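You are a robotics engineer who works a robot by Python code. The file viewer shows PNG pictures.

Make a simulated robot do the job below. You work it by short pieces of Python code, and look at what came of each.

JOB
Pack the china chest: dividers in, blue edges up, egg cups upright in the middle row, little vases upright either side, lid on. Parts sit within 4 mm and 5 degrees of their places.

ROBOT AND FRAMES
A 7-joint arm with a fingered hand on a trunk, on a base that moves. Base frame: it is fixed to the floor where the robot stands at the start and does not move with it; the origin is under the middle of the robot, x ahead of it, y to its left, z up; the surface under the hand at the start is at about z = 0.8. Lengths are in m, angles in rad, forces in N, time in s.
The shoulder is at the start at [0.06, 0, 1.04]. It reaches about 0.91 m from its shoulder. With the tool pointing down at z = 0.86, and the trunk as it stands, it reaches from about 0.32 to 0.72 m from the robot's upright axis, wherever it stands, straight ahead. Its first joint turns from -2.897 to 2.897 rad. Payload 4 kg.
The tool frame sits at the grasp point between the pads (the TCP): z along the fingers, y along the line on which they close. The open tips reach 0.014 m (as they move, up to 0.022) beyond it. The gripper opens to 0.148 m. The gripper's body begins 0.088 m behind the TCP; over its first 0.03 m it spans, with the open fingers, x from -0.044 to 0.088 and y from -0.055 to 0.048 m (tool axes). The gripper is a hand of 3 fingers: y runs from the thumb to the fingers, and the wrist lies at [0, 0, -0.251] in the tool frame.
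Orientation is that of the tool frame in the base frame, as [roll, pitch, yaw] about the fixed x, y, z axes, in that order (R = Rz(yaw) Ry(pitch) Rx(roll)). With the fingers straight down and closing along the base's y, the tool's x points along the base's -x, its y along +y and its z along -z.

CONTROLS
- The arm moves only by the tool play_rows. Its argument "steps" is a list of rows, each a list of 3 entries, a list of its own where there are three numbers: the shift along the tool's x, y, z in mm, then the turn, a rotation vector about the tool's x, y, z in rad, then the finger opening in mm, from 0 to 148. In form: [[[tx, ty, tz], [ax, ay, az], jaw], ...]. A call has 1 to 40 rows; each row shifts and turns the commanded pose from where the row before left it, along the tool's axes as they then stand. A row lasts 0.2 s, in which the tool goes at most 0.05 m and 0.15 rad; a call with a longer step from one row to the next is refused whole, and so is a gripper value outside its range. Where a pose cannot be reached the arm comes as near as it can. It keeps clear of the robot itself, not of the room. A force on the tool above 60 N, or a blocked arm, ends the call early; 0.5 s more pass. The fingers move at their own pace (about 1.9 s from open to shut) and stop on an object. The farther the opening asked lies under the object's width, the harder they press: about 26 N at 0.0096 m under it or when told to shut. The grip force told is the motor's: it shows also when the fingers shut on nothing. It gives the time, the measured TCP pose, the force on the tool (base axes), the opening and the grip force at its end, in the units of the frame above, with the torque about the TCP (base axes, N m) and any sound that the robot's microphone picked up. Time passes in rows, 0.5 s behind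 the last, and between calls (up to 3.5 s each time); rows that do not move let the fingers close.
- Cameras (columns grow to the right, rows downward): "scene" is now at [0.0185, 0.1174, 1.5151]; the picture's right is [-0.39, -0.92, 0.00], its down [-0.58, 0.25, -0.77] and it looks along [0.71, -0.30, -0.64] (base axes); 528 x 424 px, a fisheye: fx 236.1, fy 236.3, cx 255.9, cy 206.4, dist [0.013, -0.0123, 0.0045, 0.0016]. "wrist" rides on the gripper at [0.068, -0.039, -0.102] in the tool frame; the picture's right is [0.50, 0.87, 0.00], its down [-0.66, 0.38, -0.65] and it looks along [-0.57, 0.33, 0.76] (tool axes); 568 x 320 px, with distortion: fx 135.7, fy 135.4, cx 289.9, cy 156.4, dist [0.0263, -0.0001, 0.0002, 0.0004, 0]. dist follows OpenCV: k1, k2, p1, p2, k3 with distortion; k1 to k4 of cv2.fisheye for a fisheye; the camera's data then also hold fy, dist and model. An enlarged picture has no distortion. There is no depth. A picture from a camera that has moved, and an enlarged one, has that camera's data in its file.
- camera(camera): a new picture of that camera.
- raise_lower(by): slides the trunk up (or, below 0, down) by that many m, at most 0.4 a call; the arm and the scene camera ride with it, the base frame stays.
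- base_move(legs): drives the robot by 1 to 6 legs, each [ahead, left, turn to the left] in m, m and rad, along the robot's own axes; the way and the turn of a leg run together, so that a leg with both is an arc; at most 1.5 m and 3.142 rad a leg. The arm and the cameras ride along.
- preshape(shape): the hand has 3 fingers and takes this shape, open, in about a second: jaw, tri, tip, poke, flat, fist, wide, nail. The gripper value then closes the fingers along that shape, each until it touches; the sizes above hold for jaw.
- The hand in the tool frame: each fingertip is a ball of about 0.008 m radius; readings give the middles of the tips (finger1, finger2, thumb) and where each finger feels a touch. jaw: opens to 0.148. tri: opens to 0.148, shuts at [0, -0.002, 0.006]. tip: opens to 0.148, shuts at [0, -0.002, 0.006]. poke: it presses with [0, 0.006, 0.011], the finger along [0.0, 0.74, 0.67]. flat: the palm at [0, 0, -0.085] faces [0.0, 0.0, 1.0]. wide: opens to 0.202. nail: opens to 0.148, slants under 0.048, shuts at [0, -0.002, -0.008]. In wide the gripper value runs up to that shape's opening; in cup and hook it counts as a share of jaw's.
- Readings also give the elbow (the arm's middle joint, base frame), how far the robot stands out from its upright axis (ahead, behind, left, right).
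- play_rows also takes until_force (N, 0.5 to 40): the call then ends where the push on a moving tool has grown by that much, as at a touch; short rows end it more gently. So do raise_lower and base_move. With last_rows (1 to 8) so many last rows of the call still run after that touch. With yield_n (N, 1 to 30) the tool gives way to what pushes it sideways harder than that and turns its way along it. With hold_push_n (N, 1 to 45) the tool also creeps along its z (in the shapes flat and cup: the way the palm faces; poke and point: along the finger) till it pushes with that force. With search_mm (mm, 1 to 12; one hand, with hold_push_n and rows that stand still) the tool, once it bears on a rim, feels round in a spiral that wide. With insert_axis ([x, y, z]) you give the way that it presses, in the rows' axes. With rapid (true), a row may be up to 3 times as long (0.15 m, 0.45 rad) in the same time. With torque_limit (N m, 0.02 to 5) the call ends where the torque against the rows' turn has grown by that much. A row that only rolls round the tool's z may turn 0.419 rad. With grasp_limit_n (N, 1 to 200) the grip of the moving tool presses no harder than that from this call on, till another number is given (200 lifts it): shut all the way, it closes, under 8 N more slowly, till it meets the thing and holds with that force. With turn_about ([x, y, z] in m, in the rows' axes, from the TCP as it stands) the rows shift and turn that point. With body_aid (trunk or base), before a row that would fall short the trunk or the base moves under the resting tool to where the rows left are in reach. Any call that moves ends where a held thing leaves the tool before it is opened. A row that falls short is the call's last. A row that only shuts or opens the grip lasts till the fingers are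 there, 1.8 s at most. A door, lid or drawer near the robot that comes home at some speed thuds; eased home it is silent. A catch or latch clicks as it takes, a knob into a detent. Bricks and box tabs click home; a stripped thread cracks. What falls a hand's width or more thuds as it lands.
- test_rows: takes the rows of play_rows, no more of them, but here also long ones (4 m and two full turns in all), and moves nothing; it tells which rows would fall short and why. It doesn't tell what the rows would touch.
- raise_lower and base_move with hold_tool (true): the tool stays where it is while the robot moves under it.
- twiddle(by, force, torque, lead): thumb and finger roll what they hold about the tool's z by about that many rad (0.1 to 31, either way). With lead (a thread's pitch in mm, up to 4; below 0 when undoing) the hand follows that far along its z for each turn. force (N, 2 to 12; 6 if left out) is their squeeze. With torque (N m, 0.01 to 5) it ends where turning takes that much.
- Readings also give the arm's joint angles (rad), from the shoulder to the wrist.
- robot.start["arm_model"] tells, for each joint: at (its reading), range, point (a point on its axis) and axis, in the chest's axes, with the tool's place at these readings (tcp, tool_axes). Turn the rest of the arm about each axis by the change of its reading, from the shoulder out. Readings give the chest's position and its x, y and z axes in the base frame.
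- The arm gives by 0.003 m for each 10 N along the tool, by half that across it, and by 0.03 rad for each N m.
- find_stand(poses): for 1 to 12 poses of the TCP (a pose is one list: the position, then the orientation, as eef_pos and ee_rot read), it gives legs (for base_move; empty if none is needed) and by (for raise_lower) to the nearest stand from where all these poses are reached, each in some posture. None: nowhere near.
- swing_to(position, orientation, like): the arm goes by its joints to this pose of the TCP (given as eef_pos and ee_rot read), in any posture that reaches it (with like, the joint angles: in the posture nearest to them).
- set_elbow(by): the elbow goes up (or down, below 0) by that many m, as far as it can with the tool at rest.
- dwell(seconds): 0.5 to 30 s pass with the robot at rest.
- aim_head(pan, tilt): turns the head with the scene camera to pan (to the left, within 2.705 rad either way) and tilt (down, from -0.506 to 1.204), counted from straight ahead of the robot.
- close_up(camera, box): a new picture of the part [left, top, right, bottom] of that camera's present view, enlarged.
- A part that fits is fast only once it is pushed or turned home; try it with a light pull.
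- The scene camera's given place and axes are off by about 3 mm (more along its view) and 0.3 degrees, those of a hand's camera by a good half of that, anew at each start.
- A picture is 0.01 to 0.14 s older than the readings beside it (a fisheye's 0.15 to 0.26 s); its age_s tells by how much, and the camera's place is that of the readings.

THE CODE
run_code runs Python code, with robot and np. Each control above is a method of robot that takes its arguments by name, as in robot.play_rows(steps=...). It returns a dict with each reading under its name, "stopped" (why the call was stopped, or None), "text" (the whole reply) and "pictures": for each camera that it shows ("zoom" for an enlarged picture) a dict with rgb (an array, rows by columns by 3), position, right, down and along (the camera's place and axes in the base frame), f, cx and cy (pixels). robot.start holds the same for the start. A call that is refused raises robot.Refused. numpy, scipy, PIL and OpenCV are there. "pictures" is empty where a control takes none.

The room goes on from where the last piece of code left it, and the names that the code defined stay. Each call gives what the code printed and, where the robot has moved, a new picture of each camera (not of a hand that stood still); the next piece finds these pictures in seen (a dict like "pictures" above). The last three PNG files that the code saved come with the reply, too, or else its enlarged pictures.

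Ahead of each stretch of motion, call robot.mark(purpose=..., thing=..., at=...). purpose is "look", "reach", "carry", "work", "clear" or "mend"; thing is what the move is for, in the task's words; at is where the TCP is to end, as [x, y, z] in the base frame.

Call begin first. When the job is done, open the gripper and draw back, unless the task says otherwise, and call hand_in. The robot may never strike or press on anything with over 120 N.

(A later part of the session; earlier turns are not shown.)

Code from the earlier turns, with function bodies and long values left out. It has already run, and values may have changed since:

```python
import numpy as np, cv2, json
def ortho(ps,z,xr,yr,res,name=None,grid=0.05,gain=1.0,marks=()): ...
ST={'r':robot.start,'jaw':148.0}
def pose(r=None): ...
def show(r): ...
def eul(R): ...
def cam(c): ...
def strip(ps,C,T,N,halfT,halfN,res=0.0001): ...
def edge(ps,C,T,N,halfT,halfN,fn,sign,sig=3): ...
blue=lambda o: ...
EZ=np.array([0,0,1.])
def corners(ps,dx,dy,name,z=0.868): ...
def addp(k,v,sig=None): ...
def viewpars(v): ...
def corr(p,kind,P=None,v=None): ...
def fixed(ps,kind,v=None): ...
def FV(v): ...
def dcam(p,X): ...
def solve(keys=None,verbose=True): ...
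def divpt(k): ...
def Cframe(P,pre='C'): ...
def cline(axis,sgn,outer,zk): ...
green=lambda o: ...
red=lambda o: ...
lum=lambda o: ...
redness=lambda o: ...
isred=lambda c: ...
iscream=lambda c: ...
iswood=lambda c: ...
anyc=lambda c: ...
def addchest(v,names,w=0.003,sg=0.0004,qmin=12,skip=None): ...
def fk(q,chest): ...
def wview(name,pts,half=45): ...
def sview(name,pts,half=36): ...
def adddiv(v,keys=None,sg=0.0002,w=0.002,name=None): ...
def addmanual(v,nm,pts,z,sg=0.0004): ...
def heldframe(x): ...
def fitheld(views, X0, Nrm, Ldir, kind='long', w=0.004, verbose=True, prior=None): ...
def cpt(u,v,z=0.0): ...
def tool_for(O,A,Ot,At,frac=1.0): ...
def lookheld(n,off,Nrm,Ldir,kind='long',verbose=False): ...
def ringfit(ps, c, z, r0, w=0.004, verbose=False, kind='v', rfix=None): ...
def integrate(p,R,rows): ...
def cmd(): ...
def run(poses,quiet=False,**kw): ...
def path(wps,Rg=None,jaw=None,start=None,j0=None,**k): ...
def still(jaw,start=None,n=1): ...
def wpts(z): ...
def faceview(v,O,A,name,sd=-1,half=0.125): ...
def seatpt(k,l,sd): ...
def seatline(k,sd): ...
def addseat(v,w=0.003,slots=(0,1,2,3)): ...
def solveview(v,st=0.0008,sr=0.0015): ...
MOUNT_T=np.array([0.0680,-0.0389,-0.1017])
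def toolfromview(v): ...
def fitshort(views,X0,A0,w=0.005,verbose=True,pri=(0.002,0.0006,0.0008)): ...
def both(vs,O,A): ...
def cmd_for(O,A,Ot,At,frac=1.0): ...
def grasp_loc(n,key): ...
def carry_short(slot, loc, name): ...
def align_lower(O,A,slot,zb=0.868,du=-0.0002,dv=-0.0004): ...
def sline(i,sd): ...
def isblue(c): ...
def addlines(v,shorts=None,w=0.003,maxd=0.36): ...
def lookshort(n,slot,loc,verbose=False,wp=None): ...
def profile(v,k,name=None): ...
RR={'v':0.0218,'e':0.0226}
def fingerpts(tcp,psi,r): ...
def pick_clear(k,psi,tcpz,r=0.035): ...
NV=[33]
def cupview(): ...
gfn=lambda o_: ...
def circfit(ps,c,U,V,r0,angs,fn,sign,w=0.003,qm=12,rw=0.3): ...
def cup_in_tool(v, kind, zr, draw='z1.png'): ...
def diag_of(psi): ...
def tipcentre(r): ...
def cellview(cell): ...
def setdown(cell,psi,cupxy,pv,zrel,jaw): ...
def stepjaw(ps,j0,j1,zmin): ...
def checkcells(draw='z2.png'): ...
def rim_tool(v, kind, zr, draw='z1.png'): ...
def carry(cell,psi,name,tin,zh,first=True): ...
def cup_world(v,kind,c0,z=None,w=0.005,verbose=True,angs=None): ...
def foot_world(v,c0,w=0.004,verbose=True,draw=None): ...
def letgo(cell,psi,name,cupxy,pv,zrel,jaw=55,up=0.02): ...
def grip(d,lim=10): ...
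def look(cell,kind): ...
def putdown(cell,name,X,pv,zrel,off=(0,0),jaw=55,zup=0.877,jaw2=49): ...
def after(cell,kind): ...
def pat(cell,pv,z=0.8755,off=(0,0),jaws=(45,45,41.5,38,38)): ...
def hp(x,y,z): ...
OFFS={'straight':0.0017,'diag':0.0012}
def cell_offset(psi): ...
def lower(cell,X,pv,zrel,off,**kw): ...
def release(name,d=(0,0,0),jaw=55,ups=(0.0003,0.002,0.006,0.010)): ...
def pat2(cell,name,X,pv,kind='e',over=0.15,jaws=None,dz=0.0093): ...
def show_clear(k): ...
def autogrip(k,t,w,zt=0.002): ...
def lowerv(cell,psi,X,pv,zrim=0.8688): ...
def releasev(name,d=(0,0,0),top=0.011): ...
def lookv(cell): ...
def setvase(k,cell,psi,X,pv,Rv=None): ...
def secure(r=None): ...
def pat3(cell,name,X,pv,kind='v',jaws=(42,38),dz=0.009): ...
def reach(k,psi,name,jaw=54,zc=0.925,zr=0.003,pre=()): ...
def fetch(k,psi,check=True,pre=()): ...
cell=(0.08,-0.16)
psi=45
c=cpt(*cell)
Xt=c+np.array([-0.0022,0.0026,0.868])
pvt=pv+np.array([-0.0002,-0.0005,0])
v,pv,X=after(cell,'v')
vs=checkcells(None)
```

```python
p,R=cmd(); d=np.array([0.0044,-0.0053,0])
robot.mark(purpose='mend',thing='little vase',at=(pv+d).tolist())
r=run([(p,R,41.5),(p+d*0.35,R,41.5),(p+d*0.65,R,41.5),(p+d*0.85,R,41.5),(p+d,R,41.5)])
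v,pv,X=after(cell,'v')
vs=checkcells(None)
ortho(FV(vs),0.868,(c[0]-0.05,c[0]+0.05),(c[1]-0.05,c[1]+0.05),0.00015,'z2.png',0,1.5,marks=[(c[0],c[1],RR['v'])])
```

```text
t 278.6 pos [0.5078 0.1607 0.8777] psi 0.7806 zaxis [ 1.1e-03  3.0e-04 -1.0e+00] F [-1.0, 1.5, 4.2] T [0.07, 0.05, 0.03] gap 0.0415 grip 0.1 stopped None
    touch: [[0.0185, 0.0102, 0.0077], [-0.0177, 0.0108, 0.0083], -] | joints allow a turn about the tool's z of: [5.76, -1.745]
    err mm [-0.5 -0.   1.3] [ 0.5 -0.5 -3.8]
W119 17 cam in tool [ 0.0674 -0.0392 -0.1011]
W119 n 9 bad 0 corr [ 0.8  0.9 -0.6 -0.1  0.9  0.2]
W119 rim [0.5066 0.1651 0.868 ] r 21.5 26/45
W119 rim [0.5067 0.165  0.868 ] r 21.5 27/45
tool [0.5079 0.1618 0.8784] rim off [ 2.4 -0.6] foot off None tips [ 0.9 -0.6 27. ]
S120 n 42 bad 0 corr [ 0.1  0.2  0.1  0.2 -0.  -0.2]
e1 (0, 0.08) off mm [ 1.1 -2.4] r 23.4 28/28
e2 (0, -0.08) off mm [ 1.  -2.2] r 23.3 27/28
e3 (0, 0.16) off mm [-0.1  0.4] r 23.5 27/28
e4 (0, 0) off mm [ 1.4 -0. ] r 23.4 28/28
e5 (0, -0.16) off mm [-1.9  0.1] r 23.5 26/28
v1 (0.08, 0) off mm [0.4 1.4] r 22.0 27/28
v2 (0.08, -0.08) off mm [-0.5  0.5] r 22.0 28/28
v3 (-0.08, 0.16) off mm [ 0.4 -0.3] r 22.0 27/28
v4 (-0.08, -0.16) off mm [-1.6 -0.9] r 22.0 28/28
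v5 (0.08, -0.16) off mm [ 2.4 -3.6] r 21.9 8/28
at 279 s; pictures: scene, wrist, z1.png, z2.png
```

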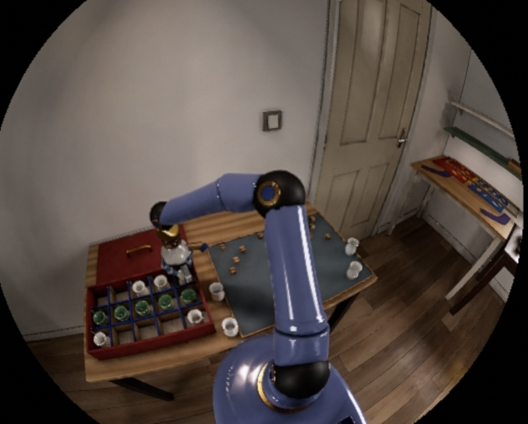

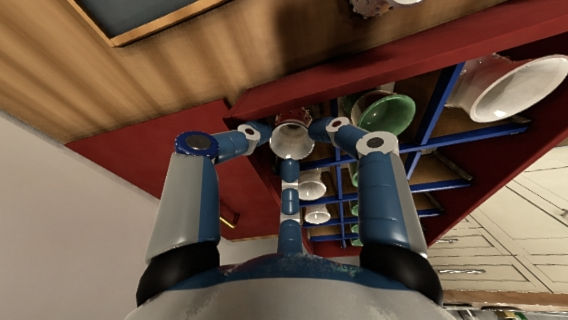

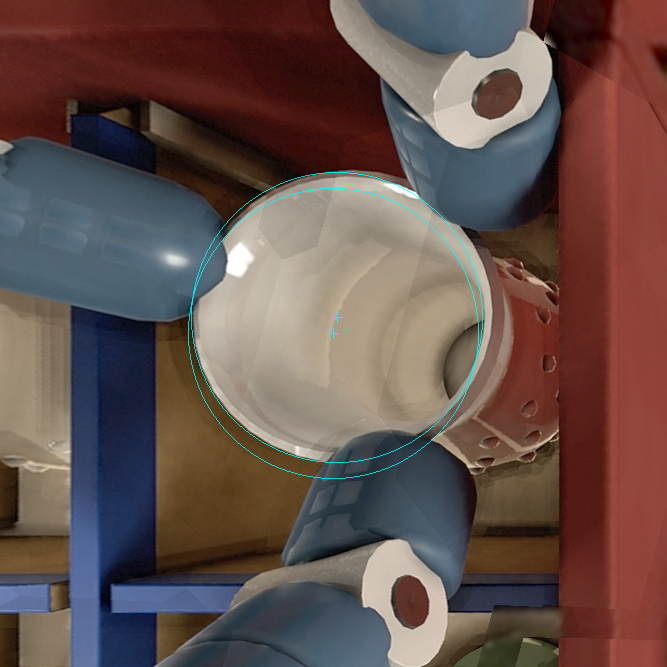

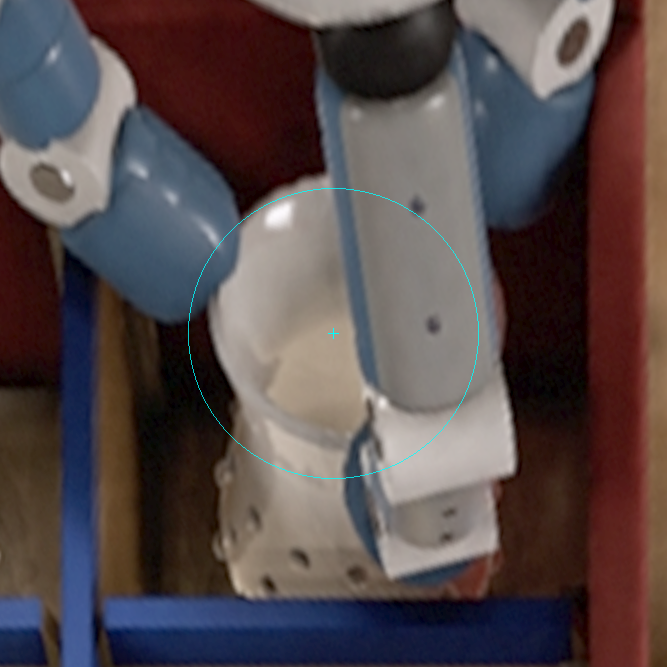

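```python
p,R=cmd(); d=np.array([-0.0034,0.0040,0])
r=run([(p+d*0.3,R,41.5),(p+d*0.6,R,41.5),(p+d*0.85,R,41.5),(p+d,R,45),(p+d+EZ*0.002,R,45)])
v,pv,X=after(cell,'v')
vs=checkcells(None)
ortho(FV(vs),0.868,(c[0]-0.05,c[0]+0.05),(c[1]-0.05,c[1]+0.05),0.00015,'z2.png',0,1.5,marks=[(c[0],c[1],RR['v'])])
```

```text
t 280.1 pos [0.5049 0.165  0.8789] psi 0.7796 zaxis [ 1.8e-03 -4.0e-04 -1.0e+00] F [0.4, -0.4, -0.3] T [0.01, 0.02, 0.0] gap 0.0448 grip 0.0 stopped None
    joints allow a turn about the tool's z of: [5.76, -1.745]
    err mm [0.  0.3 0.5] [-0.2 -1.2 -4.8]
W121 17 cam in tool [ 0.0677 -0.0403 -0.1019]
W121 n 15 bad 0 corr [ 1.2  0.8 -0.   0.7  0.7  0.8]
W121 rim [0.5034 0.1671 0.868 ] r 21.4 34/45
W121 rim [0.5033 0.167  0.868 ] r 21.4 35/45
tool [0.5049 0.1653 0.8797] rim off [-0.9  1.4] foot off None tips [-0.3 -1.3 27. ]
S122 n 42 bad 0 corr [ 0.1  0.1  0.1  0.2 -0.  -0.2]
e1 (0, 0.08) off mm [ 1.1 -2.4] r 23.4 28/28
e2 (0, -0.08) off mm [ 1.  -2.2] r 23.3 28/28
e3 (0, 0.16) off mm [-0.   0.3] r 23.5 28/28
e4 (0, 0) off mm [ 1.4 -0. ] r 23.4 28/28
e5 (0, -0.16) off mm [-1.9  0.2] r 23.5 24/28
v1 (0.08, 0) off mm [0.4 1.4] r 22.0 27/28
v2 (0.08, -0.08) off mm [-0.5  0.6] r 22.0 26/28
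v3 (-0.08, 0.16) off mm [ 0.5 -0.4] r 22.0 27/28
v4 (-0.08, -0.16) off mm [-1.6 -0.9] r 22.0 28/28
v5 (0.08, -0.16) off mm [-1.3  0.9] r 21.9 13/28
at 280 s; pictures: scene, wrist, z1.png, z2.png
```

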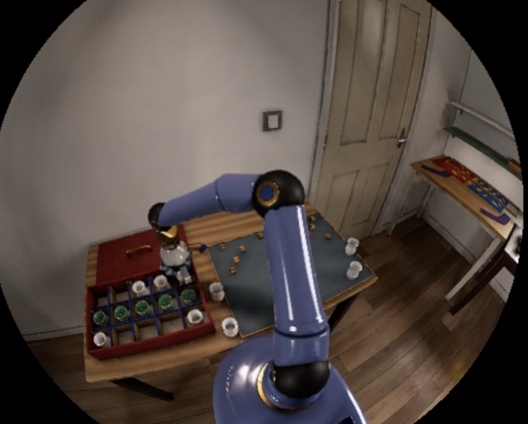

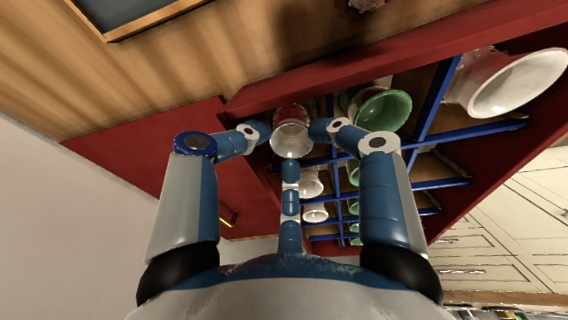

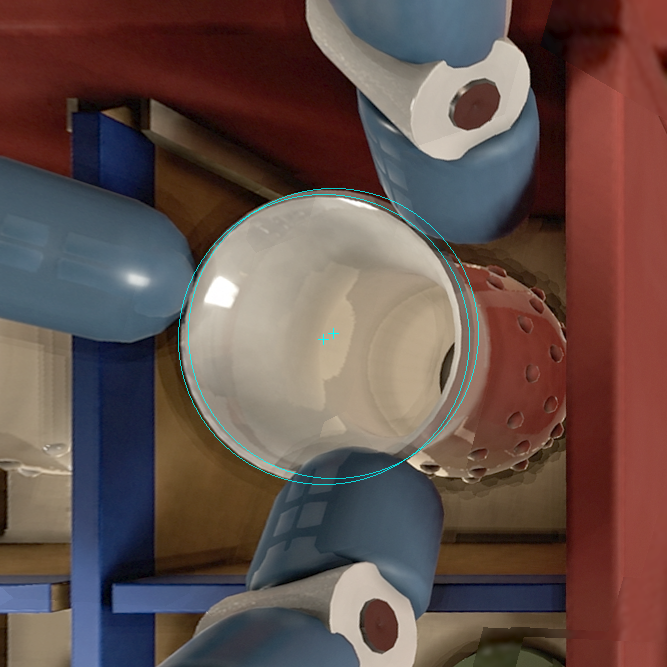

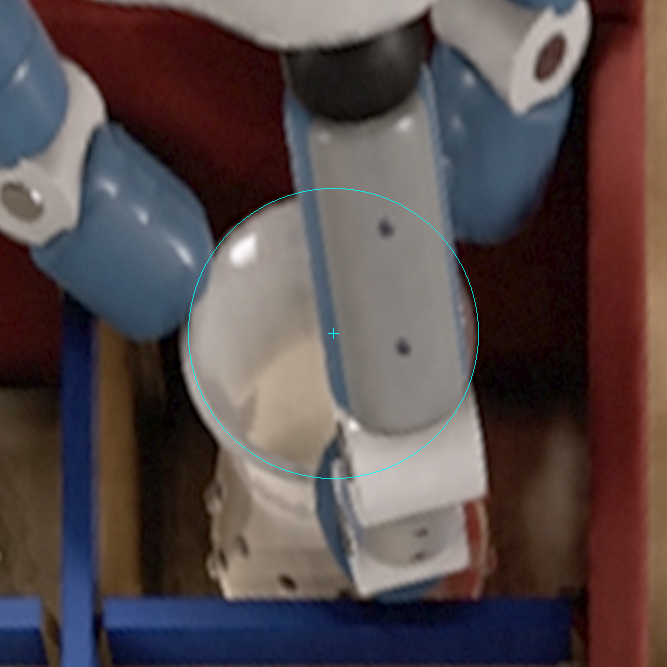

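```python
def releasev(name,d=(0,0,0),top=0.011):
    g=ST['r']['finger_gap']*1000; j1=max(44.5,g+8); j2=j1+3.2
    p,R=cmd(); q=p+np.array(d); robot.mark(purpose='clear',thing=name,at=(q+EZ*top).tolist())
    pre=[(q,R,30)] if np.linalg.norm(d)>0 else []
    return run(pre+[(q,R,j1),(q+EZ*0.0005,R,j1),(q+EZ*0.0028,R,j2),(q+EZ*0.0065,R,j2),(q+EZ*top,R,j2)])
show_clear('v6')
t=fetch('v6',30); secure()
cell=(-0.08,0.08); psi=90; print(cell_offset(psi))
tin=np.r_[0.5*(t[:2]+tipcentre(ST['r'])[0]),0]
r=carry(cell,psi,'little vase',tin,0.879)
v,pv,X=lookv(cell)
```

```text
v6 [ 0.391 -0.461  0.868] -180:65 -165:54 -150:45 -135:39 -120:38 -105:43 -90:51 -75:61 -60:65 -45:54 -30:45 -15:39 0:38 15:43 30:51 45:61 60:65
t 284.4 pos [ 0.3931 -0.4622  0.871 ] psi 0.5246 zaxis [-3.e-04  5.e-04 -1.e+00] F [-0.2, 0.9, -0.4] T [0.01, -0.01, 0.02] gap 0.0546 grip 0.1 stopped None
    joints allow a turn about the tool's z of: [6.283, -0.524]
    err mm [ 2.1 -1.2  0. ] [0.5 0.3 1. ]
S123 n 44 bad 0 corr [ 0.2  0.1  0.3  0.2  0.  -0.2]
e1 (0, 0.08) off mm [ 1.4 -2.3] r 23.4 28/28
e2 (0, -0.08) off mm [ 1.4 -2. ] r 23.3 28/28
e3 (0, 0.16) off mm [-0.   0.4] r 23.4 26/28
e4 (0, 0) off mm [1.4 0. ] r 23.4 28/28
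e5 (0, -0.16) off mm [-1.   0.4] r 23.2 28/28
v1 (0.08, 0) off mm [0.4 1.5] r 22.0 27/28
v2 (0.08, -0.08) off mm [-0.3  0.6] r 22.0 28/28
v3 (-0.08, 0.16) off mm [ 0.4 -0.4] r 22.0 27/28
v4 (-0.08, -0.16) off mm [-1.5 -0.8] r 22.0 28/28
v5 (0.08, -0.16) off mm [-0.9  1.1] r 22.0 28/28
W124 7 cam in tool [ 0.067  -0.0383 -0.1021]
rim (by radius) in tool [0.  1.8 6.1] r 21.25 35/38 world [ 0.3929 -0.4595  0.8655]
grip shift [-0.4  1.9 -2.2] zest 4.7
t 286.0 pos [ 0.393  -0.4592  0.8685] psi 0.5246 zaxis [-3.e-04  5.e-04 -1.e+00] F [0.1, 0.1, 0.4] T [0.02, 0.03, 0.04] gap 0.0379 grip 7.4 stopped None
    touch: [[0.018, 0.0103, 0.0041], [-0.0149, 0.0111, 0.0044], [0.0013, -0.0212, 0.0043]] | joints allow a turn about the tool's z of: [6.283, -0.524]
    err mm [ 2.1  0.  -0.3] [0.4 0.3 0.8]
['fingertips: [[0.0221, 0.0137, 0.0058], [-0.0211, 0.0119, 0.0049], [-0.0007, -0.026, 0.0046]]']
W125 7 cam in tool [ 0.0657 -0.0372 -0.102 ]
rim (by radius) in tool [ 0.5 -0.   3.1] r 21.66 37/38 world [ 0.3939 -0.4569  0.8658]
(array([ 0.00105888, -0.00061303]), np.float64(0.025447824604941348))
rim in tool [ 0.6 -0.   3.1] r 21.89 33/38 world [ 0.3939 -0.4569  0.8658]
foot in tool [ 0.8 -0.3 49.1] r 22.84 12/29 world [ 0.3939 -0.4572  0.8198]
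touch above tips by 0.8
[-0.001 -0.    -0.   ]
t 291.9 pos [0.3427 0.405  0.8778] psi 1.5746 zaxis [ 0.0016 -0.003  -1.    ] F [0.1, 0.0, -1.0] T [-0.02, 0.0, 0.03] gap 0.0374 grip 6.9 stopped None
    touch: [[0.0174, 0.0106, 0.0043], [-0.0149, 0.0111, 0.0039], [0.0009, -0.0205, 0.0043]] | joints allow a turn about the tool's z of: [5.934, -1.571]
    err mm [ 0.2 -1.1 -1.2] [-3.  -1.6  2. ]
W126 19 cam in tool [ 0.0672 -0.0404 -0.1029]
W126 n 14 bad 0 corr [ 1.9 -0.1 -0.1  0.1  0.2  0.6]
rim (by radius) in tool [ 2.4 -1.6 -1.3] r 22.42 34/38 world [0.3443 0.4023 0.8803]
rim in tool [ 2.5 -1.7 -1.3] r 21.93 27/38 world [0.3443 0.4022 0.8803]
foot in tool [ 1.9 -1.5 44.7] r 21.49 16/29 world [0.3442 0.4026 0.8343]
tool by view [0.3427 0.4047 0.879 ] rim off [ 0.4 -3. ] belly off [ 0.4 -2.7] rim z 0.8803 tips [ 0.7  0.1 24.8] tip z [4.4 4.9 5.2]
at 292 s; pictures: scene, wrist, z2.png, z1.png
```

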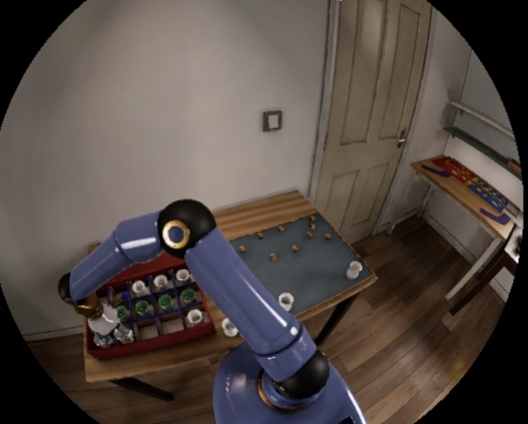

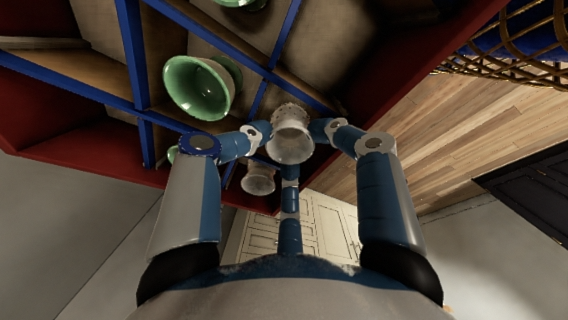

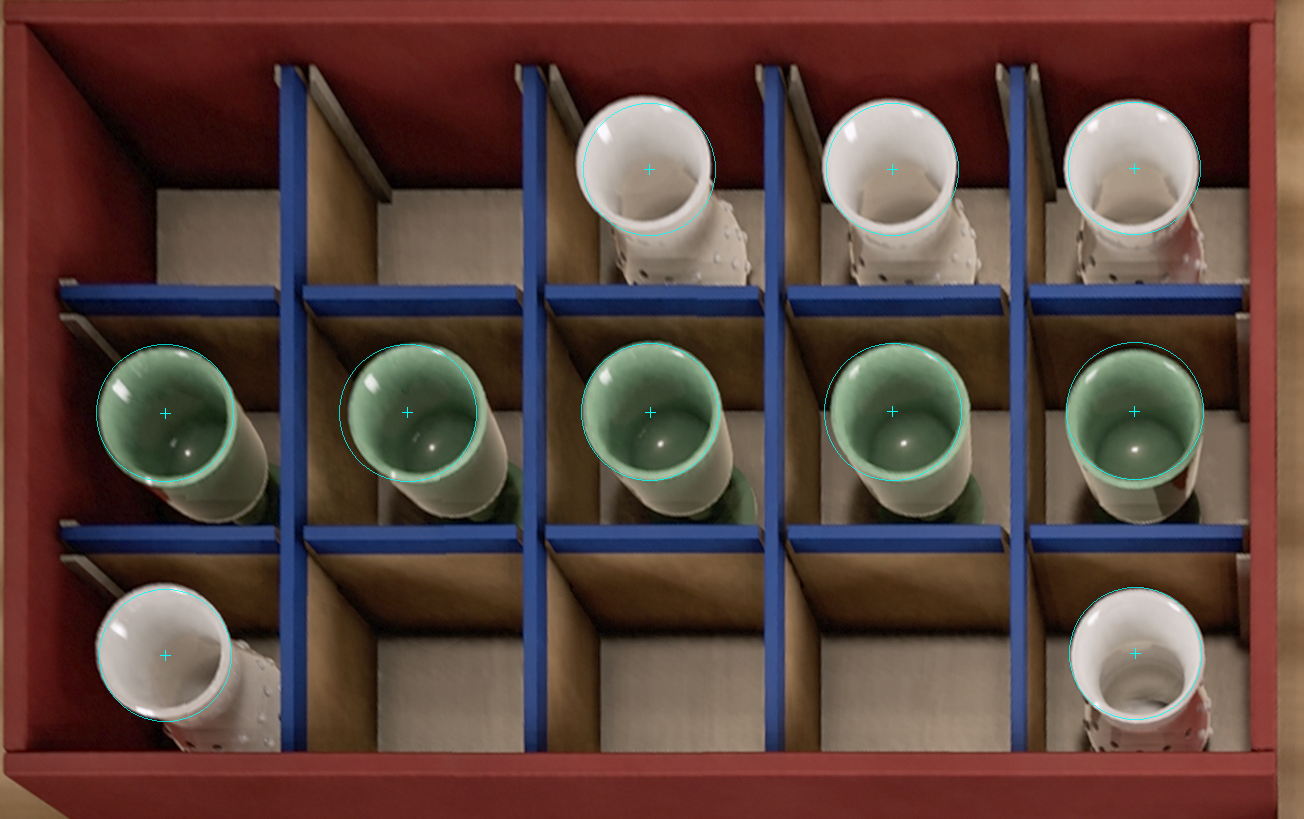

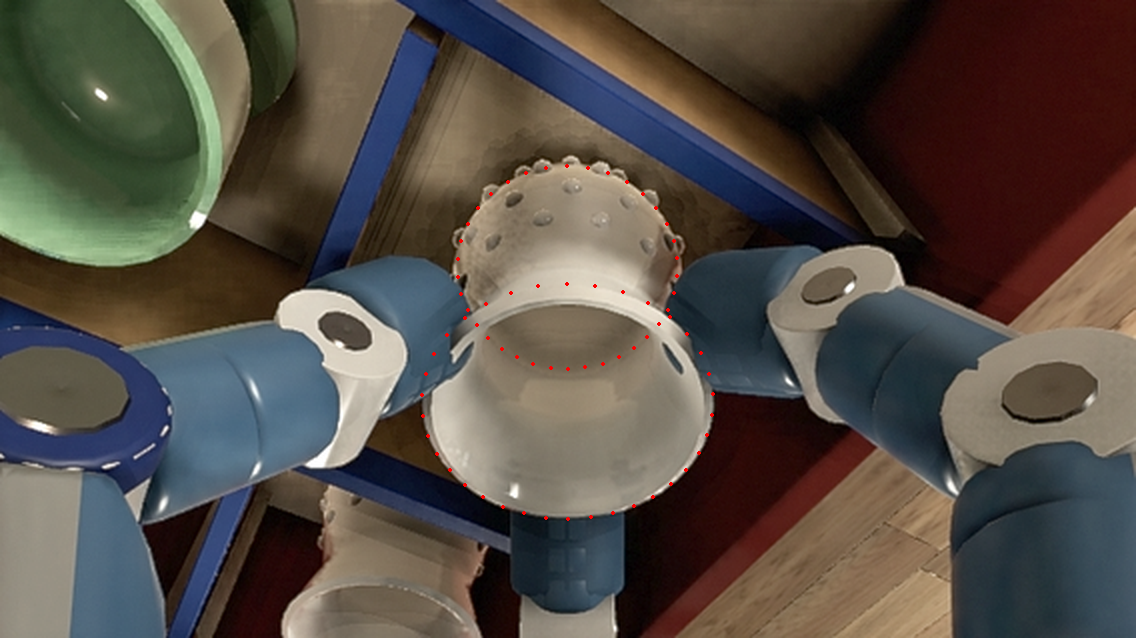

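```python
def depthfix(X,pv,zt):
    R=cmd()[1]; t=R.T@(X-pv); ray=(t-MOUNT_T)/(t-MOUNT_T)[2]; return pv+R@(t+ray*(zt-t[2]))
X=depthfix(X,pv,-0.0002); print(np.round((X-cpt(*cell))*1000,1))
v,pv,X=setvase('v6',cell,psi,X,pv)
```

```text
[  0.   -2.1 879.2]
shift [ -1.    2.1 -10.9]
t 293.0 pos [0.3416 0.407  0.8664] psi 1.5746 zaxis [ 0.0016 -0.003  -1.    ] F [0.2, -0.5, 0.3] T [0.01, 0.02, -0.02] gap 0.0376 grip 7.1 stopped None
    touch: [[0.0171, 0.0096, 0.0039], [-0.0153, 0.0097, 0.0034], [0.0002, -0.02, 0.0042]] | joints allow a turn about the tool's z of: [5.934, -1.571]
    err mm [ 0.1 -1.1 -1.5] [-2.5 -1.4  1.7]
W127 18 cam in tool [ 0.0669 -0.0395 -0.1021]
W127 n 11 bad 0 corr [ 1.9  0.  -0.6 -0.  -0.1  0.3]
left [0.9 0.  0. ] rim z 0.8675
t 295.1 pos [0.3414 0.4089 0.8796] psi 1.5746 zaxis [ 0.0016 -0.003  -1.    ] F [0.6, -0.2, -0.8] T [0.01, 0.0, 0.01] gap 0.0481 grip 0.0 stopped None
    joints allow a turn about the tool's z of: [5.934, -1.571]
    err mm [-0.1  1.   0.9] [-2.2 -1.2  1.4]
W128 18 cam in tool [ 0.0677 -0.0386 -0.1026]
W128 n 12 bad 0 corr [ 1.1 -0.3 -0.2  0.1 -0.   0.2]
W128 rim [0.3421 0.4037 0.868 ] r 22.0 35/45
W128 rim [0.3421 0.4037 0.868 ] r 22.0 39/45
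tool [0.3404 0.4084 0.8805] rim off [-1.7 -1.6] foot off None tips [ 0.6 -0.4 31. ]
at 295 s; pictures: scene, wrist, z1.png
```

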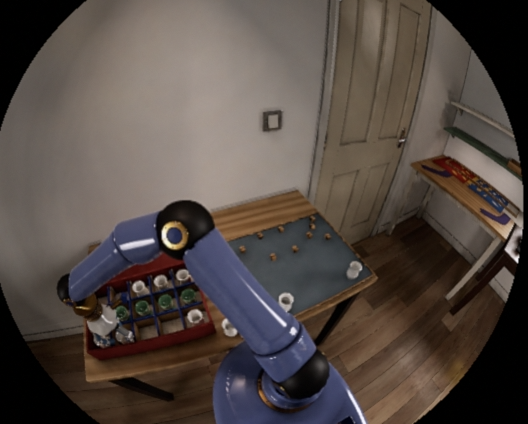

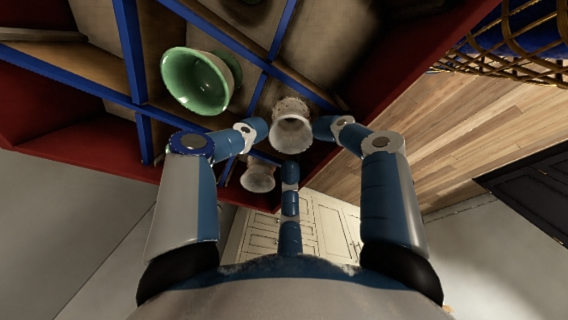

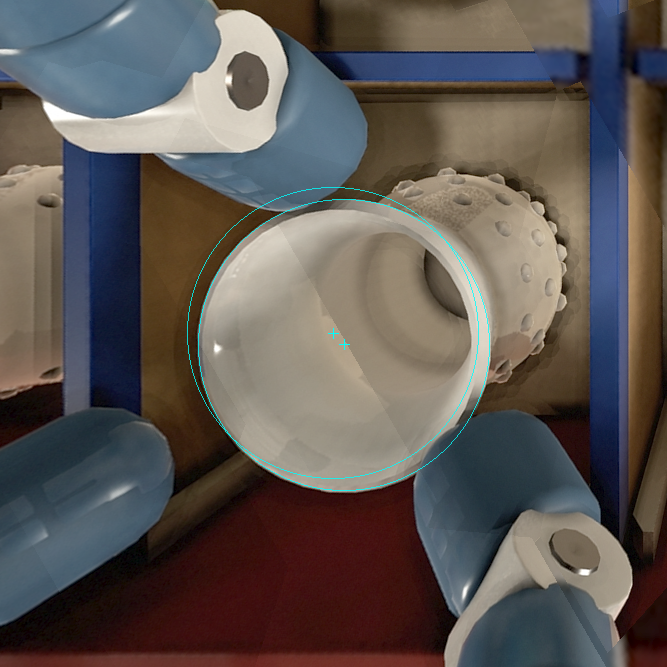

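```python
OFFS['straight']=0.0006
t=fetch('v8',30); secure(); zg=0.5*(pose()[0][2]+toolfromview('W%d'%(NV[0]-1))[0][2])-0.868; print('grip height',round(zg*1000,1))
cell=(-0.08,0); psi=90
tin=np.r_[0.5*(t[:2]+tipcentre(ST['r'])[0]),0]
r=carry(cell,psi,'little vase',tin,0.879)
v,pv,X=lookv(cell)
```

```text
t 300.1 pos [ 0.2935 -0.3955  0.8726] psi 0.5266 zaxis [-0.0035 -0.0039 -1.    ] F [-0.3, -0.1, 0.5] T [-0.01, -0.01, 0.02] gap 0.0545 grip 0.0 stopped None
    joints allow a turn about the tool's z of: [6.283, -0.698]
    err mm [-2.  -0.9  1.6] [-3.9  3.5  3. ]
S129 n 44 bad 0 corr [ 0.1  0.2  0.2  0.2 -0.  -0.2]
e1 (0, 0.08) off mm [ 1.1 -2.4] r 23.4 28/28
e2 (0, -0.08) off mm [ 1.4 -2. ] r 23.3 28/28
e3 (0, 0.16) off mm [0.  0.5] r 23.5 27/28
e4 (0, 0) off mm [1.4 0.1] r 23.4 28/28
e5 (0, -0.16) off mm [-1.   0.4] r 23.2 27/28
v1 (0.08, 0) off mm [0.4 1.5] r 22.0 28/28
v2 (0.08, -0.08) off mm [-0.3  0.6] r 22.0 28/28
v3 (-0.08, 0.16) off mm [ 0.4 -0.4] r 22.0 28/28
v4 (-0.08, -0.16) off mm [-1.5 -0.8] r 22.0 28/28
v5 (0.08, -0.16) off mm [-0.9  1.1] r 22.0 28/28
v6 (-0.08, 0.08) off mm [-1.3 -1.5] r 22.0 28/28
W130 7 cam in tool [ 0.0671 -0.0392 -0.1011]
rim (by radius) in tool [-2.9  1.9  7.3] r 21.01 34/38 world [ 0.2962 -0.392   0.8649]
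grip shift [ 1.7  3.3 -3.3] zest 5.8
t 301.9 pos [ 0.2981 -0.3915  0.8686] psi 0.5266 zaxis [-0.0035 -0.0039 -1.    ] F [-0.1, 0.2, 0.2] T [0.03, 0.03, -0.02] gap 0.0374 grip 7.3 stopped None
    touch: [[0.0193, 0.0083, 0.0038], [-0.0157, 0.0077, 0.003], [0.0004, -0.02, 0.0044]] | joints allow a turn about the tool's z of: [6.283, -0.698]
    err mm [ 1.2 -0.1  0.7] [-3.3  3.   2.5]
['fingertips: [[0.023, 0.0135, 0.005], [-0.0216, 0.0116, 0.0056], [0.0, -0.0249, 0.0061]]']
W131 7 cam in tool [ 0.0678 -0.0385 -0.1025]
rim (by radius) in tool [-1.   0.9  3.2] r 21.64 29/38 world [ 0.2988 -0.3898  0.8663]
(array([0.00121503, 0.00046027]), np.float64(0.025389356393981283))
rim in tool [-0.9  0.8  3.2] r 21.92 29/38 world [ 0.2987 -0.3899  0.8664]
foot in tool [ 0.5 -1.  49.2] r 21.46 14/29 world [ 0.2984 -0.3923  0.8204]
touch above tips by 1.8
grip height 1.1
t 307.2 pos [0.3467 0.3242 0.8806] psi 1.5756 zaxis [ 0.0026  0.002  -1.    ] F [-0.4, -0.6, 0.8] T [0.03, 0.02, 0.0] gap 0.035 grip 7.1 stopped None
    touch: [[0.0182, 0.0094, 0.004], [-0.0157, 0.0073, 0.004], [-0.0005, -0.0206, 0.0038]] | joints allow a turn about the tool's z of: [6.283, -0.349]
    err mm [ 2.6 -1.2  1.6] [ 2.  -2.6  2.9]
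W132 19 cam in tool [ 0.068  -0.0383 -0.1017]
W132 n 21 bad 0 corr [ 1.8 -0.2 -1.1  0.7  0.8 -1.1]
rim (by radius) in tool [ 1.5 -2.  -1.2] r 22.4 35/38 world [0.347  0.3211 0.8826]
rim in tool [ 1.5 -2.  -1.2] r 21.91 27/38 world [0.347  0.321  0.8826]
foot in tool [ 2.6 -1.9 44.8] r 21.5 9/29 world [0.347  0.32   0.8366]
tool by view [0.345  0.3226 0.8814] rim off [ 3.  -4.2] belly off [ 3.1 -5.3] rim z 0.8826 tips [ 0.7  0.1 25. ] tip z [5.  5.7 6.1]
at 307 s; pictures: scene, wrist, z2.png, z1.png
```

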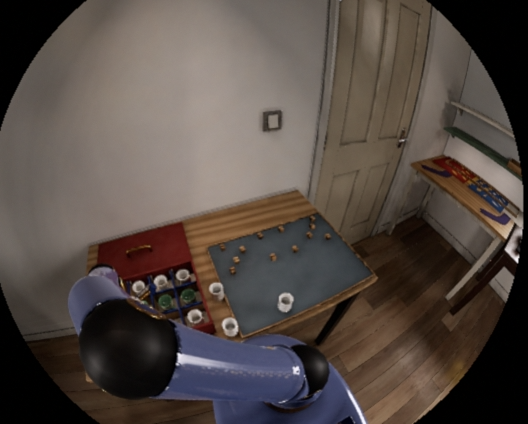

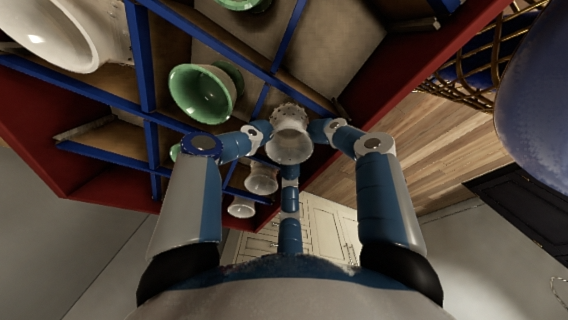

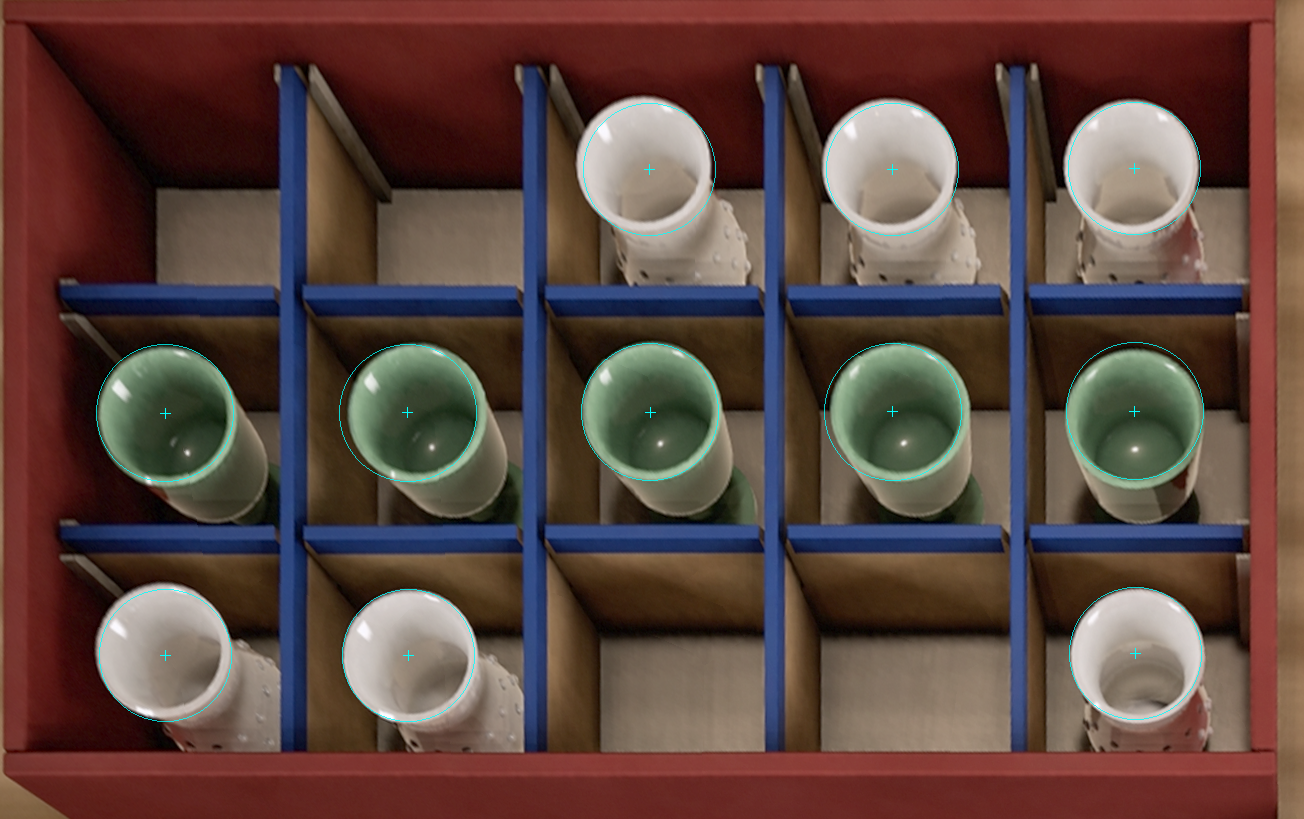

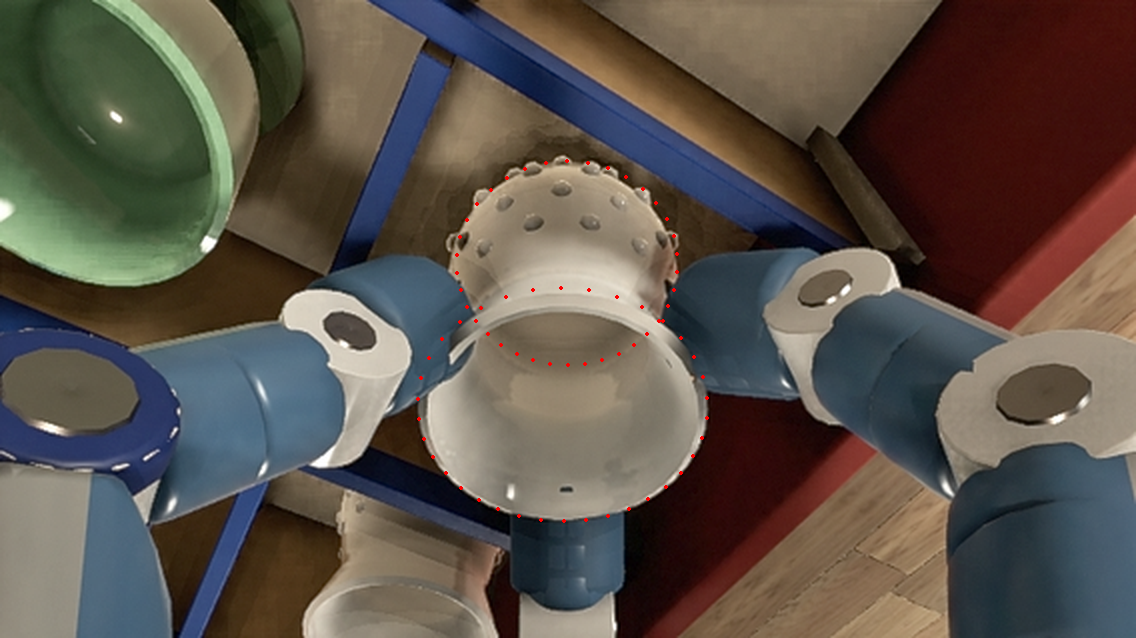

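```python
X[2]=pv[2]+0.0002
v,pv,X=setvase('v8',cell,psi,X,pv)
```

```text
shift [ -3.6   4.7 -13.3]
t 308.3 pos [0.3405 0.3304 0.867 ] psi 1.5756 zaxis [ 0.0026  0.003  -1.    ] F [0.3, -0.5, 2.1] T [0.05, 0.05, 0.02] gap 0.0357 grip 9.7 stopped None
    touch: [[0.0176, 0.0087, 0.0038], [-0.0215, 0.0097, 0.0024], [0.0002, -0.0209, 0.0041]] | joints allow a turn about the tool's z of: [6.283, -0.349]
    err mm [-0.3  0.4  1. ] [ 2.7 -2.2  2.5]
W133 18 cam in tool [ 0.0677 -0.0412 -0.1022]
W133 n 18 bad 0 corr [ 2.3  0.4 -0.8 -0.6  0.2 -0.5]
left [ 0.5 -2.1  0. ] rim z 0.8687
t 310.5 pos [0.3419 0.329  0.8776] psi 1.5756 zaxis [ 0.0046  0.002  -1.    ] F [0.0, -0.1, 0.7] T [0.0, 0.01, 0.03] gap 0.0468 grip 0.1 stopped None
    touch: [-, [-0.0337, 0.014, 0.011], -] | joints allow a turn about the tool's z of: [6.283, -0.349]
    err mm [0.8 0.3 0.6] [ 1.7 -4.2  2.5]
W134 18 cam in tool [ 0.0667 -0.0399 -0.1011]
W134 n 18 bad 0 corr [ 2.1  0.3 -0.7 -0.3  0.3 -0.7]
W134 rim [0.3436 0.3285 0.868 ] r 21.4 28/45
W134 rim [0.3443 0.3283 0.868 ] r 22.0 41/45
tool [0.3411 0.3291 0.8777] rim off [0.3 3. ] foot off None tips [-0.6  0.1 30.9]
at 310 s; pictures: scene, wrist, z1.png
```

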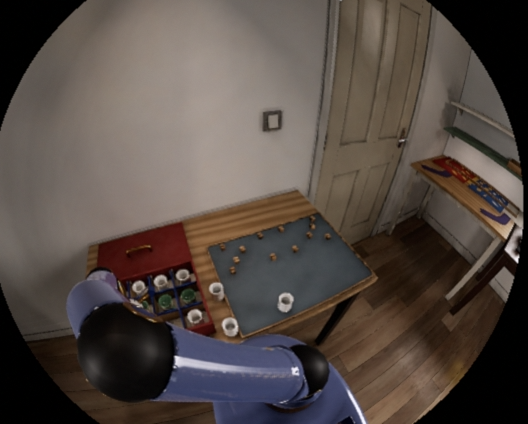

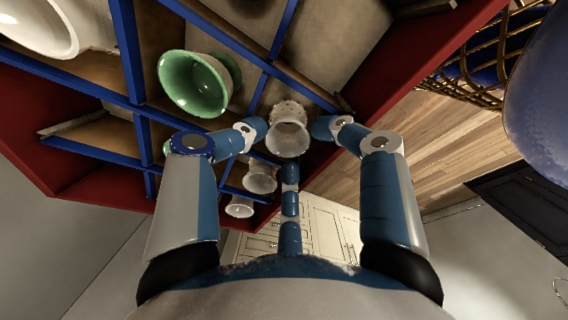

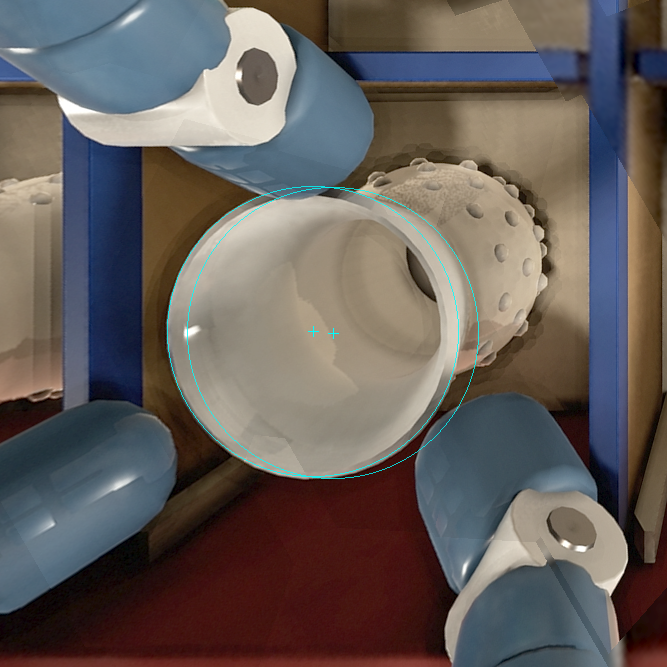

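```python
p,R=cmd(); d=np.array([0.0017,-0.0048,0.0004])
robot.mark(purpose='mend',thing='little vase',at=(pv+d).tolist())
r=run([(p+d*np.array([0.1,0.3,1]),R,42),(p+d*np.array([0.4,0.55,1]),R,42),(p+d*np.array([0.75,0.8,1]),R,42),(p+d,R,42),(p+d,R,42)])
v,pv,X=after(cell,'v')
```

```text
t 311.7 pos [0.3444 0.3254 0.8784] psi 1.5756 zaxis [ 0.0046  0.002  -1.    ] F [-0.2, -0.7, 0.9] T [-0.01, 0.03, 0.0] gap 0.042 grip 0.0 stopped None
    joints allow a turn about the tool's z of: [6.283, -0.349]
    err mm [1.5 1.5 0.9] [ 1.5 -3.6  2.1]
W135 19 cam in tool [ 0.0674 -0.0402 -0.1016]
W135 n 14 bad 0 corr [ 2.2  0.5  0.1 -0.2  1.4 -0.6]
W135 rim [0.3446 0.3282 0.868 ] r 22.0 33/45
W135 rim [0.3446 0.3282 0.868 ] r 22.0 35/45
tool [0.3434 0.3253 0.8786] rim off [0.6 2.9] foot off None tips [ 0.8  0.6 29.5]
at 312 s; pictures: scene, wrist, z1.png
```

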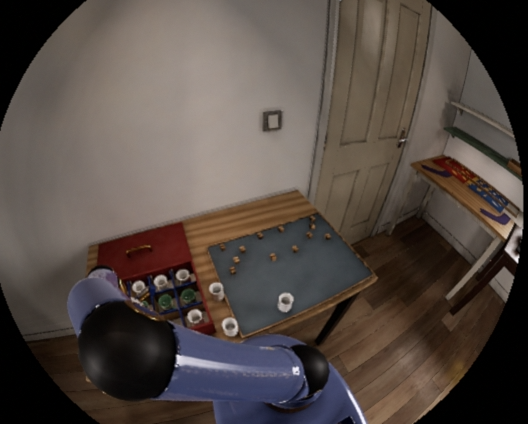

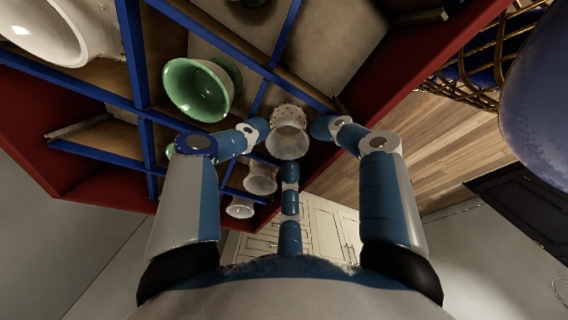

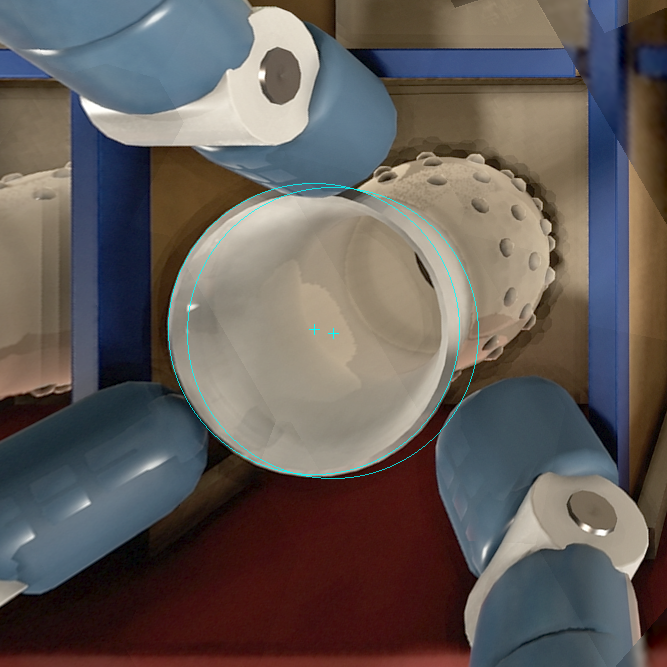

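```python
p,R=cmd(); d=np.array([0.0,-0.0029,-0.0006])
r=run([(p+d*np.array([0.3,0.3,1]),R,42),(p+d*np.array([0.65,0.65,1]),R,42),(p+d,R,42),(p+d,R,42)])
v,pv,X=after(cell,'v')
```

```text
t 312.6 pos [0.3422 0.3216 0.8767] psi 1.5756 zaxis [ 0.0046  0.002  -1.    ] F [-0.9, 0.6, 0.1] T [0.01, -0.03, -0.01] gap 0.0427 grip 0.1 stopped None
    touch: [-, [-0.0199, 0.0094, 0.0067], [-0.0001, -0.0226, 0.008]] | joints allow a turn about the tool's z of: [6.283, -0.349]
    err mm [-1.   0.3 -0.3] [ 1.2 -3.   1.8]
W136 19 cam in tool [ 0.0675 -0.0419 -0.1008]
W136 n 17 bad 3 corr [ 1.1  1.3  0.6 -0.6  0.7 -0.5]
W136 rim [0.3456 0.3254 0.868 ] r 22.1 29/45
W136 rim [0.3455 0.3254 0.868 ] r 22.1 30/45
tool [0.3433 0.3228 0.8764] rim off [1.6 0.1] foot off None tips [ 0.7  0.4 29.3]
at 313 s; pictures: scene, wrist, z1.png
```

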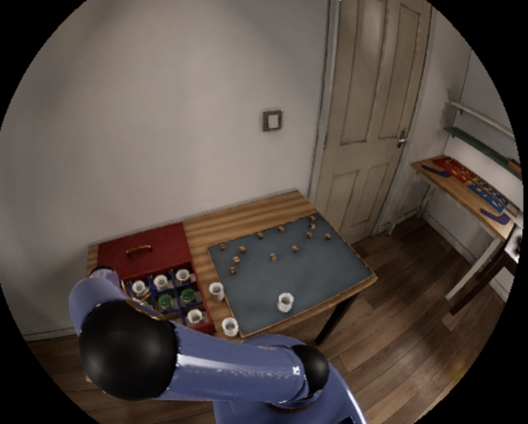

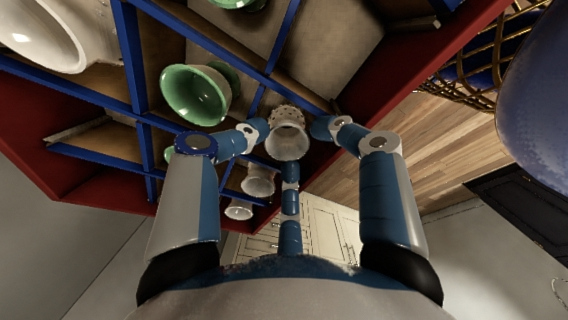

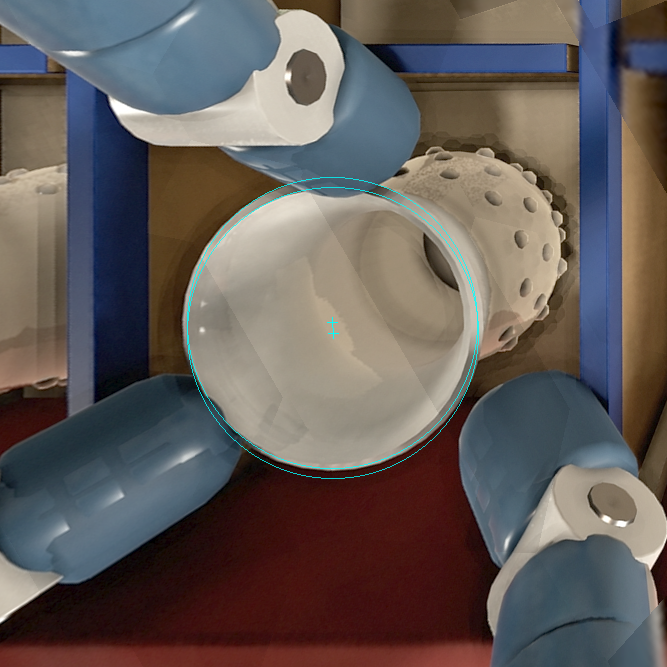

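```python
t=fetch('v7',45,pre=((0.0012,42),(0.003,42))); secure(); zg=0.5*(pose()[0][2]+toolfromview('W%d'%(NV[0]-1))[0][2])-0.868; print('grip height',round(zg*1000,1))
cell=(-0.08,-0.08); psi=90
tin=np.r_[0.5*(t[:2]+tipcentre(ST['r'])[0]),0]
r=carry(cell,psi,'little vase',tin,0.877)
v,pv,X=lookv(cell)
```

```text
t 316.4 pos [ 0.2953 -0.1098  0.8715] psi 0.7846 zaxis [ 3.0e-04  1.1e-03 -1.0e+00] F [-0.9, 0.0, 0.0] T [0.0, -0.01, 0.0] gap 0.0538 grip 0.1 stopped None
    joints allow a turn about the tool's z of: [5.76, -1.396]
    err mm [0.5 0.3 0.5] [ 1.1 -0.3 -0.8]
S137 n 44 bad 0 corr [-0.1  0.1  0.2  0.2 -0.  -0.1]
e1 (0, 0.08) off mm [ 1.1 -2.1] r 23.4 28/28
e2 (0, -0.08) off mm [ 1.4 -1.7] r 23.3 28/28
e3 (0, 0.16) off mm [0.1 0.7] r 23.4 26/28
e4 (0, 0) off mm [1.5 0.3] r 23.4 28/28
e5 (0, -0.16) off mm [-1.   0.7] r 23.2 27/28
v1 (0.08, 0) off mm [0.4 1.7] r 22.0 27/28
v2 (0.08, -0.08) off mm [-0.3  0.9] r 22.0 28/28
v3 (-0.08, 0.16) off mm [ 0.4 -0.1] r 22.0 27/28
v4 (-0.08, -0.16) off mm [-1.5 -0.5] r 22.0 28/28
v5 (0.08, -0.16) off mm [-0.9  1.3] r 22.0 28/28
v6 (-0.08, 0.08) off mm [-1.3 -1.3] r 22.0 27/28
v8 (-0.08, 0) off mm [1.6 1.6] r 22.0 28/28
W138 7 cam in tool [ 0.0659 -0.0382 -0.1029]
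rim (by radius) in tool [-0.4  1.8  6.3] r 21.21 35/38 world [ 0.2951 -0.1058  0.8666]
grip shift [-0.6  2.1 -2.7] zest 5.2
t 318.4 pos [ 0.2935 -0.1073  0.8672] psi 0.7846 zaxis [ 3.0e-04  1.1e-03 -1.0e+00] F [-0.6, 0.8, 0.0] T [-0.01, 0.02, 0.01] gap 0.0381 grip 7.2 stopped None
    touch: [[0.017, 0.0101, 0.0044], [-0.0162, 0.0103, 0.0038], [0.001, -0.0186, 0.0043]] | joints allow a turn about the tool's z of: [5.76, -1.396]
    err mm [-0.8  0.7 -1.1] [ 1.  -0.2 -0.7]
['fingertips: [[0.0215, 0.0133, 0.0045], [-0.021, 0.0122, 0.0052], [0.0003, -0.0248, 0.0053]]']
W139 7 cam in tool [ 0.0663 -0.0402 -0.1027]
rim (by radius) in tool [-0.2  1.2 -0.1] r 22.38 34/38 world [ 0.2948 -0.1057  0.8685]
(array([ 5.80200573e-04, -7.74940004e-06]), np.float64(0.02479383395468203))
rim in tool [-0.   1.1 -0.1] r 21.92 32/38 world [ 0.2948 -0.1059  0.8685]
foot in tool [ 2.  -0.4 45.9] r 21.56 11/29 world [ 0.2944 -0.1082  0.8225]
touch above tips by 0.8
grip height -0.2
t 321.9 pos [0.3444 0.2462 0.8784] psi 1.5686 zaxis [ 0.0016 -0.001  -1.    ] F [-0.6, -0.3, -0.9] T [0.04, 0.0, -0.02] gap 0.0372 grip 7.1 stopped None
    touch: [[0.017, 0.01, 0.0033], [-0.0155, 0.0103, 0.0027], [0.0017, -0.0191, 0.0032]] | joints allow a turn about the tool's z of: [6.283, -0.175]
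    err mm [0.3 0.7 1.4] [-1.  -1.6 -4. ]
W140 19 cam in tool [ 0.067  -0.0396 -0.102 ]
W140 n 20 bad 0 corr [ 1.7  0.1  0.2 -0.1 -0.2  0.6]
rim (by radius) in tool [ 1.5 -0.1 -2.9] r 22.8 38/38 world [0.3434 0.2447 0.8814]
rim in tool [ 1.6 -0.2 -2.9] r 21.92 29/38 world [0.3435 0.2447 0.8814]
foot in tool [ 1.3 -0.3 43.1] r 21.45 16/29 world [0.3436 0.2448 0.8354]
tool by view [0.3433 0.2463 0.8785] rim off [-0.7 -0.6] belly off [-0.5 -0.5] rim z 0.8814 tips [ 0.9  0.5 24.8] tip z [4.9 5.2 5.9]
at 322 s; pictures: scene, wrist, z2.png, z1.png
```

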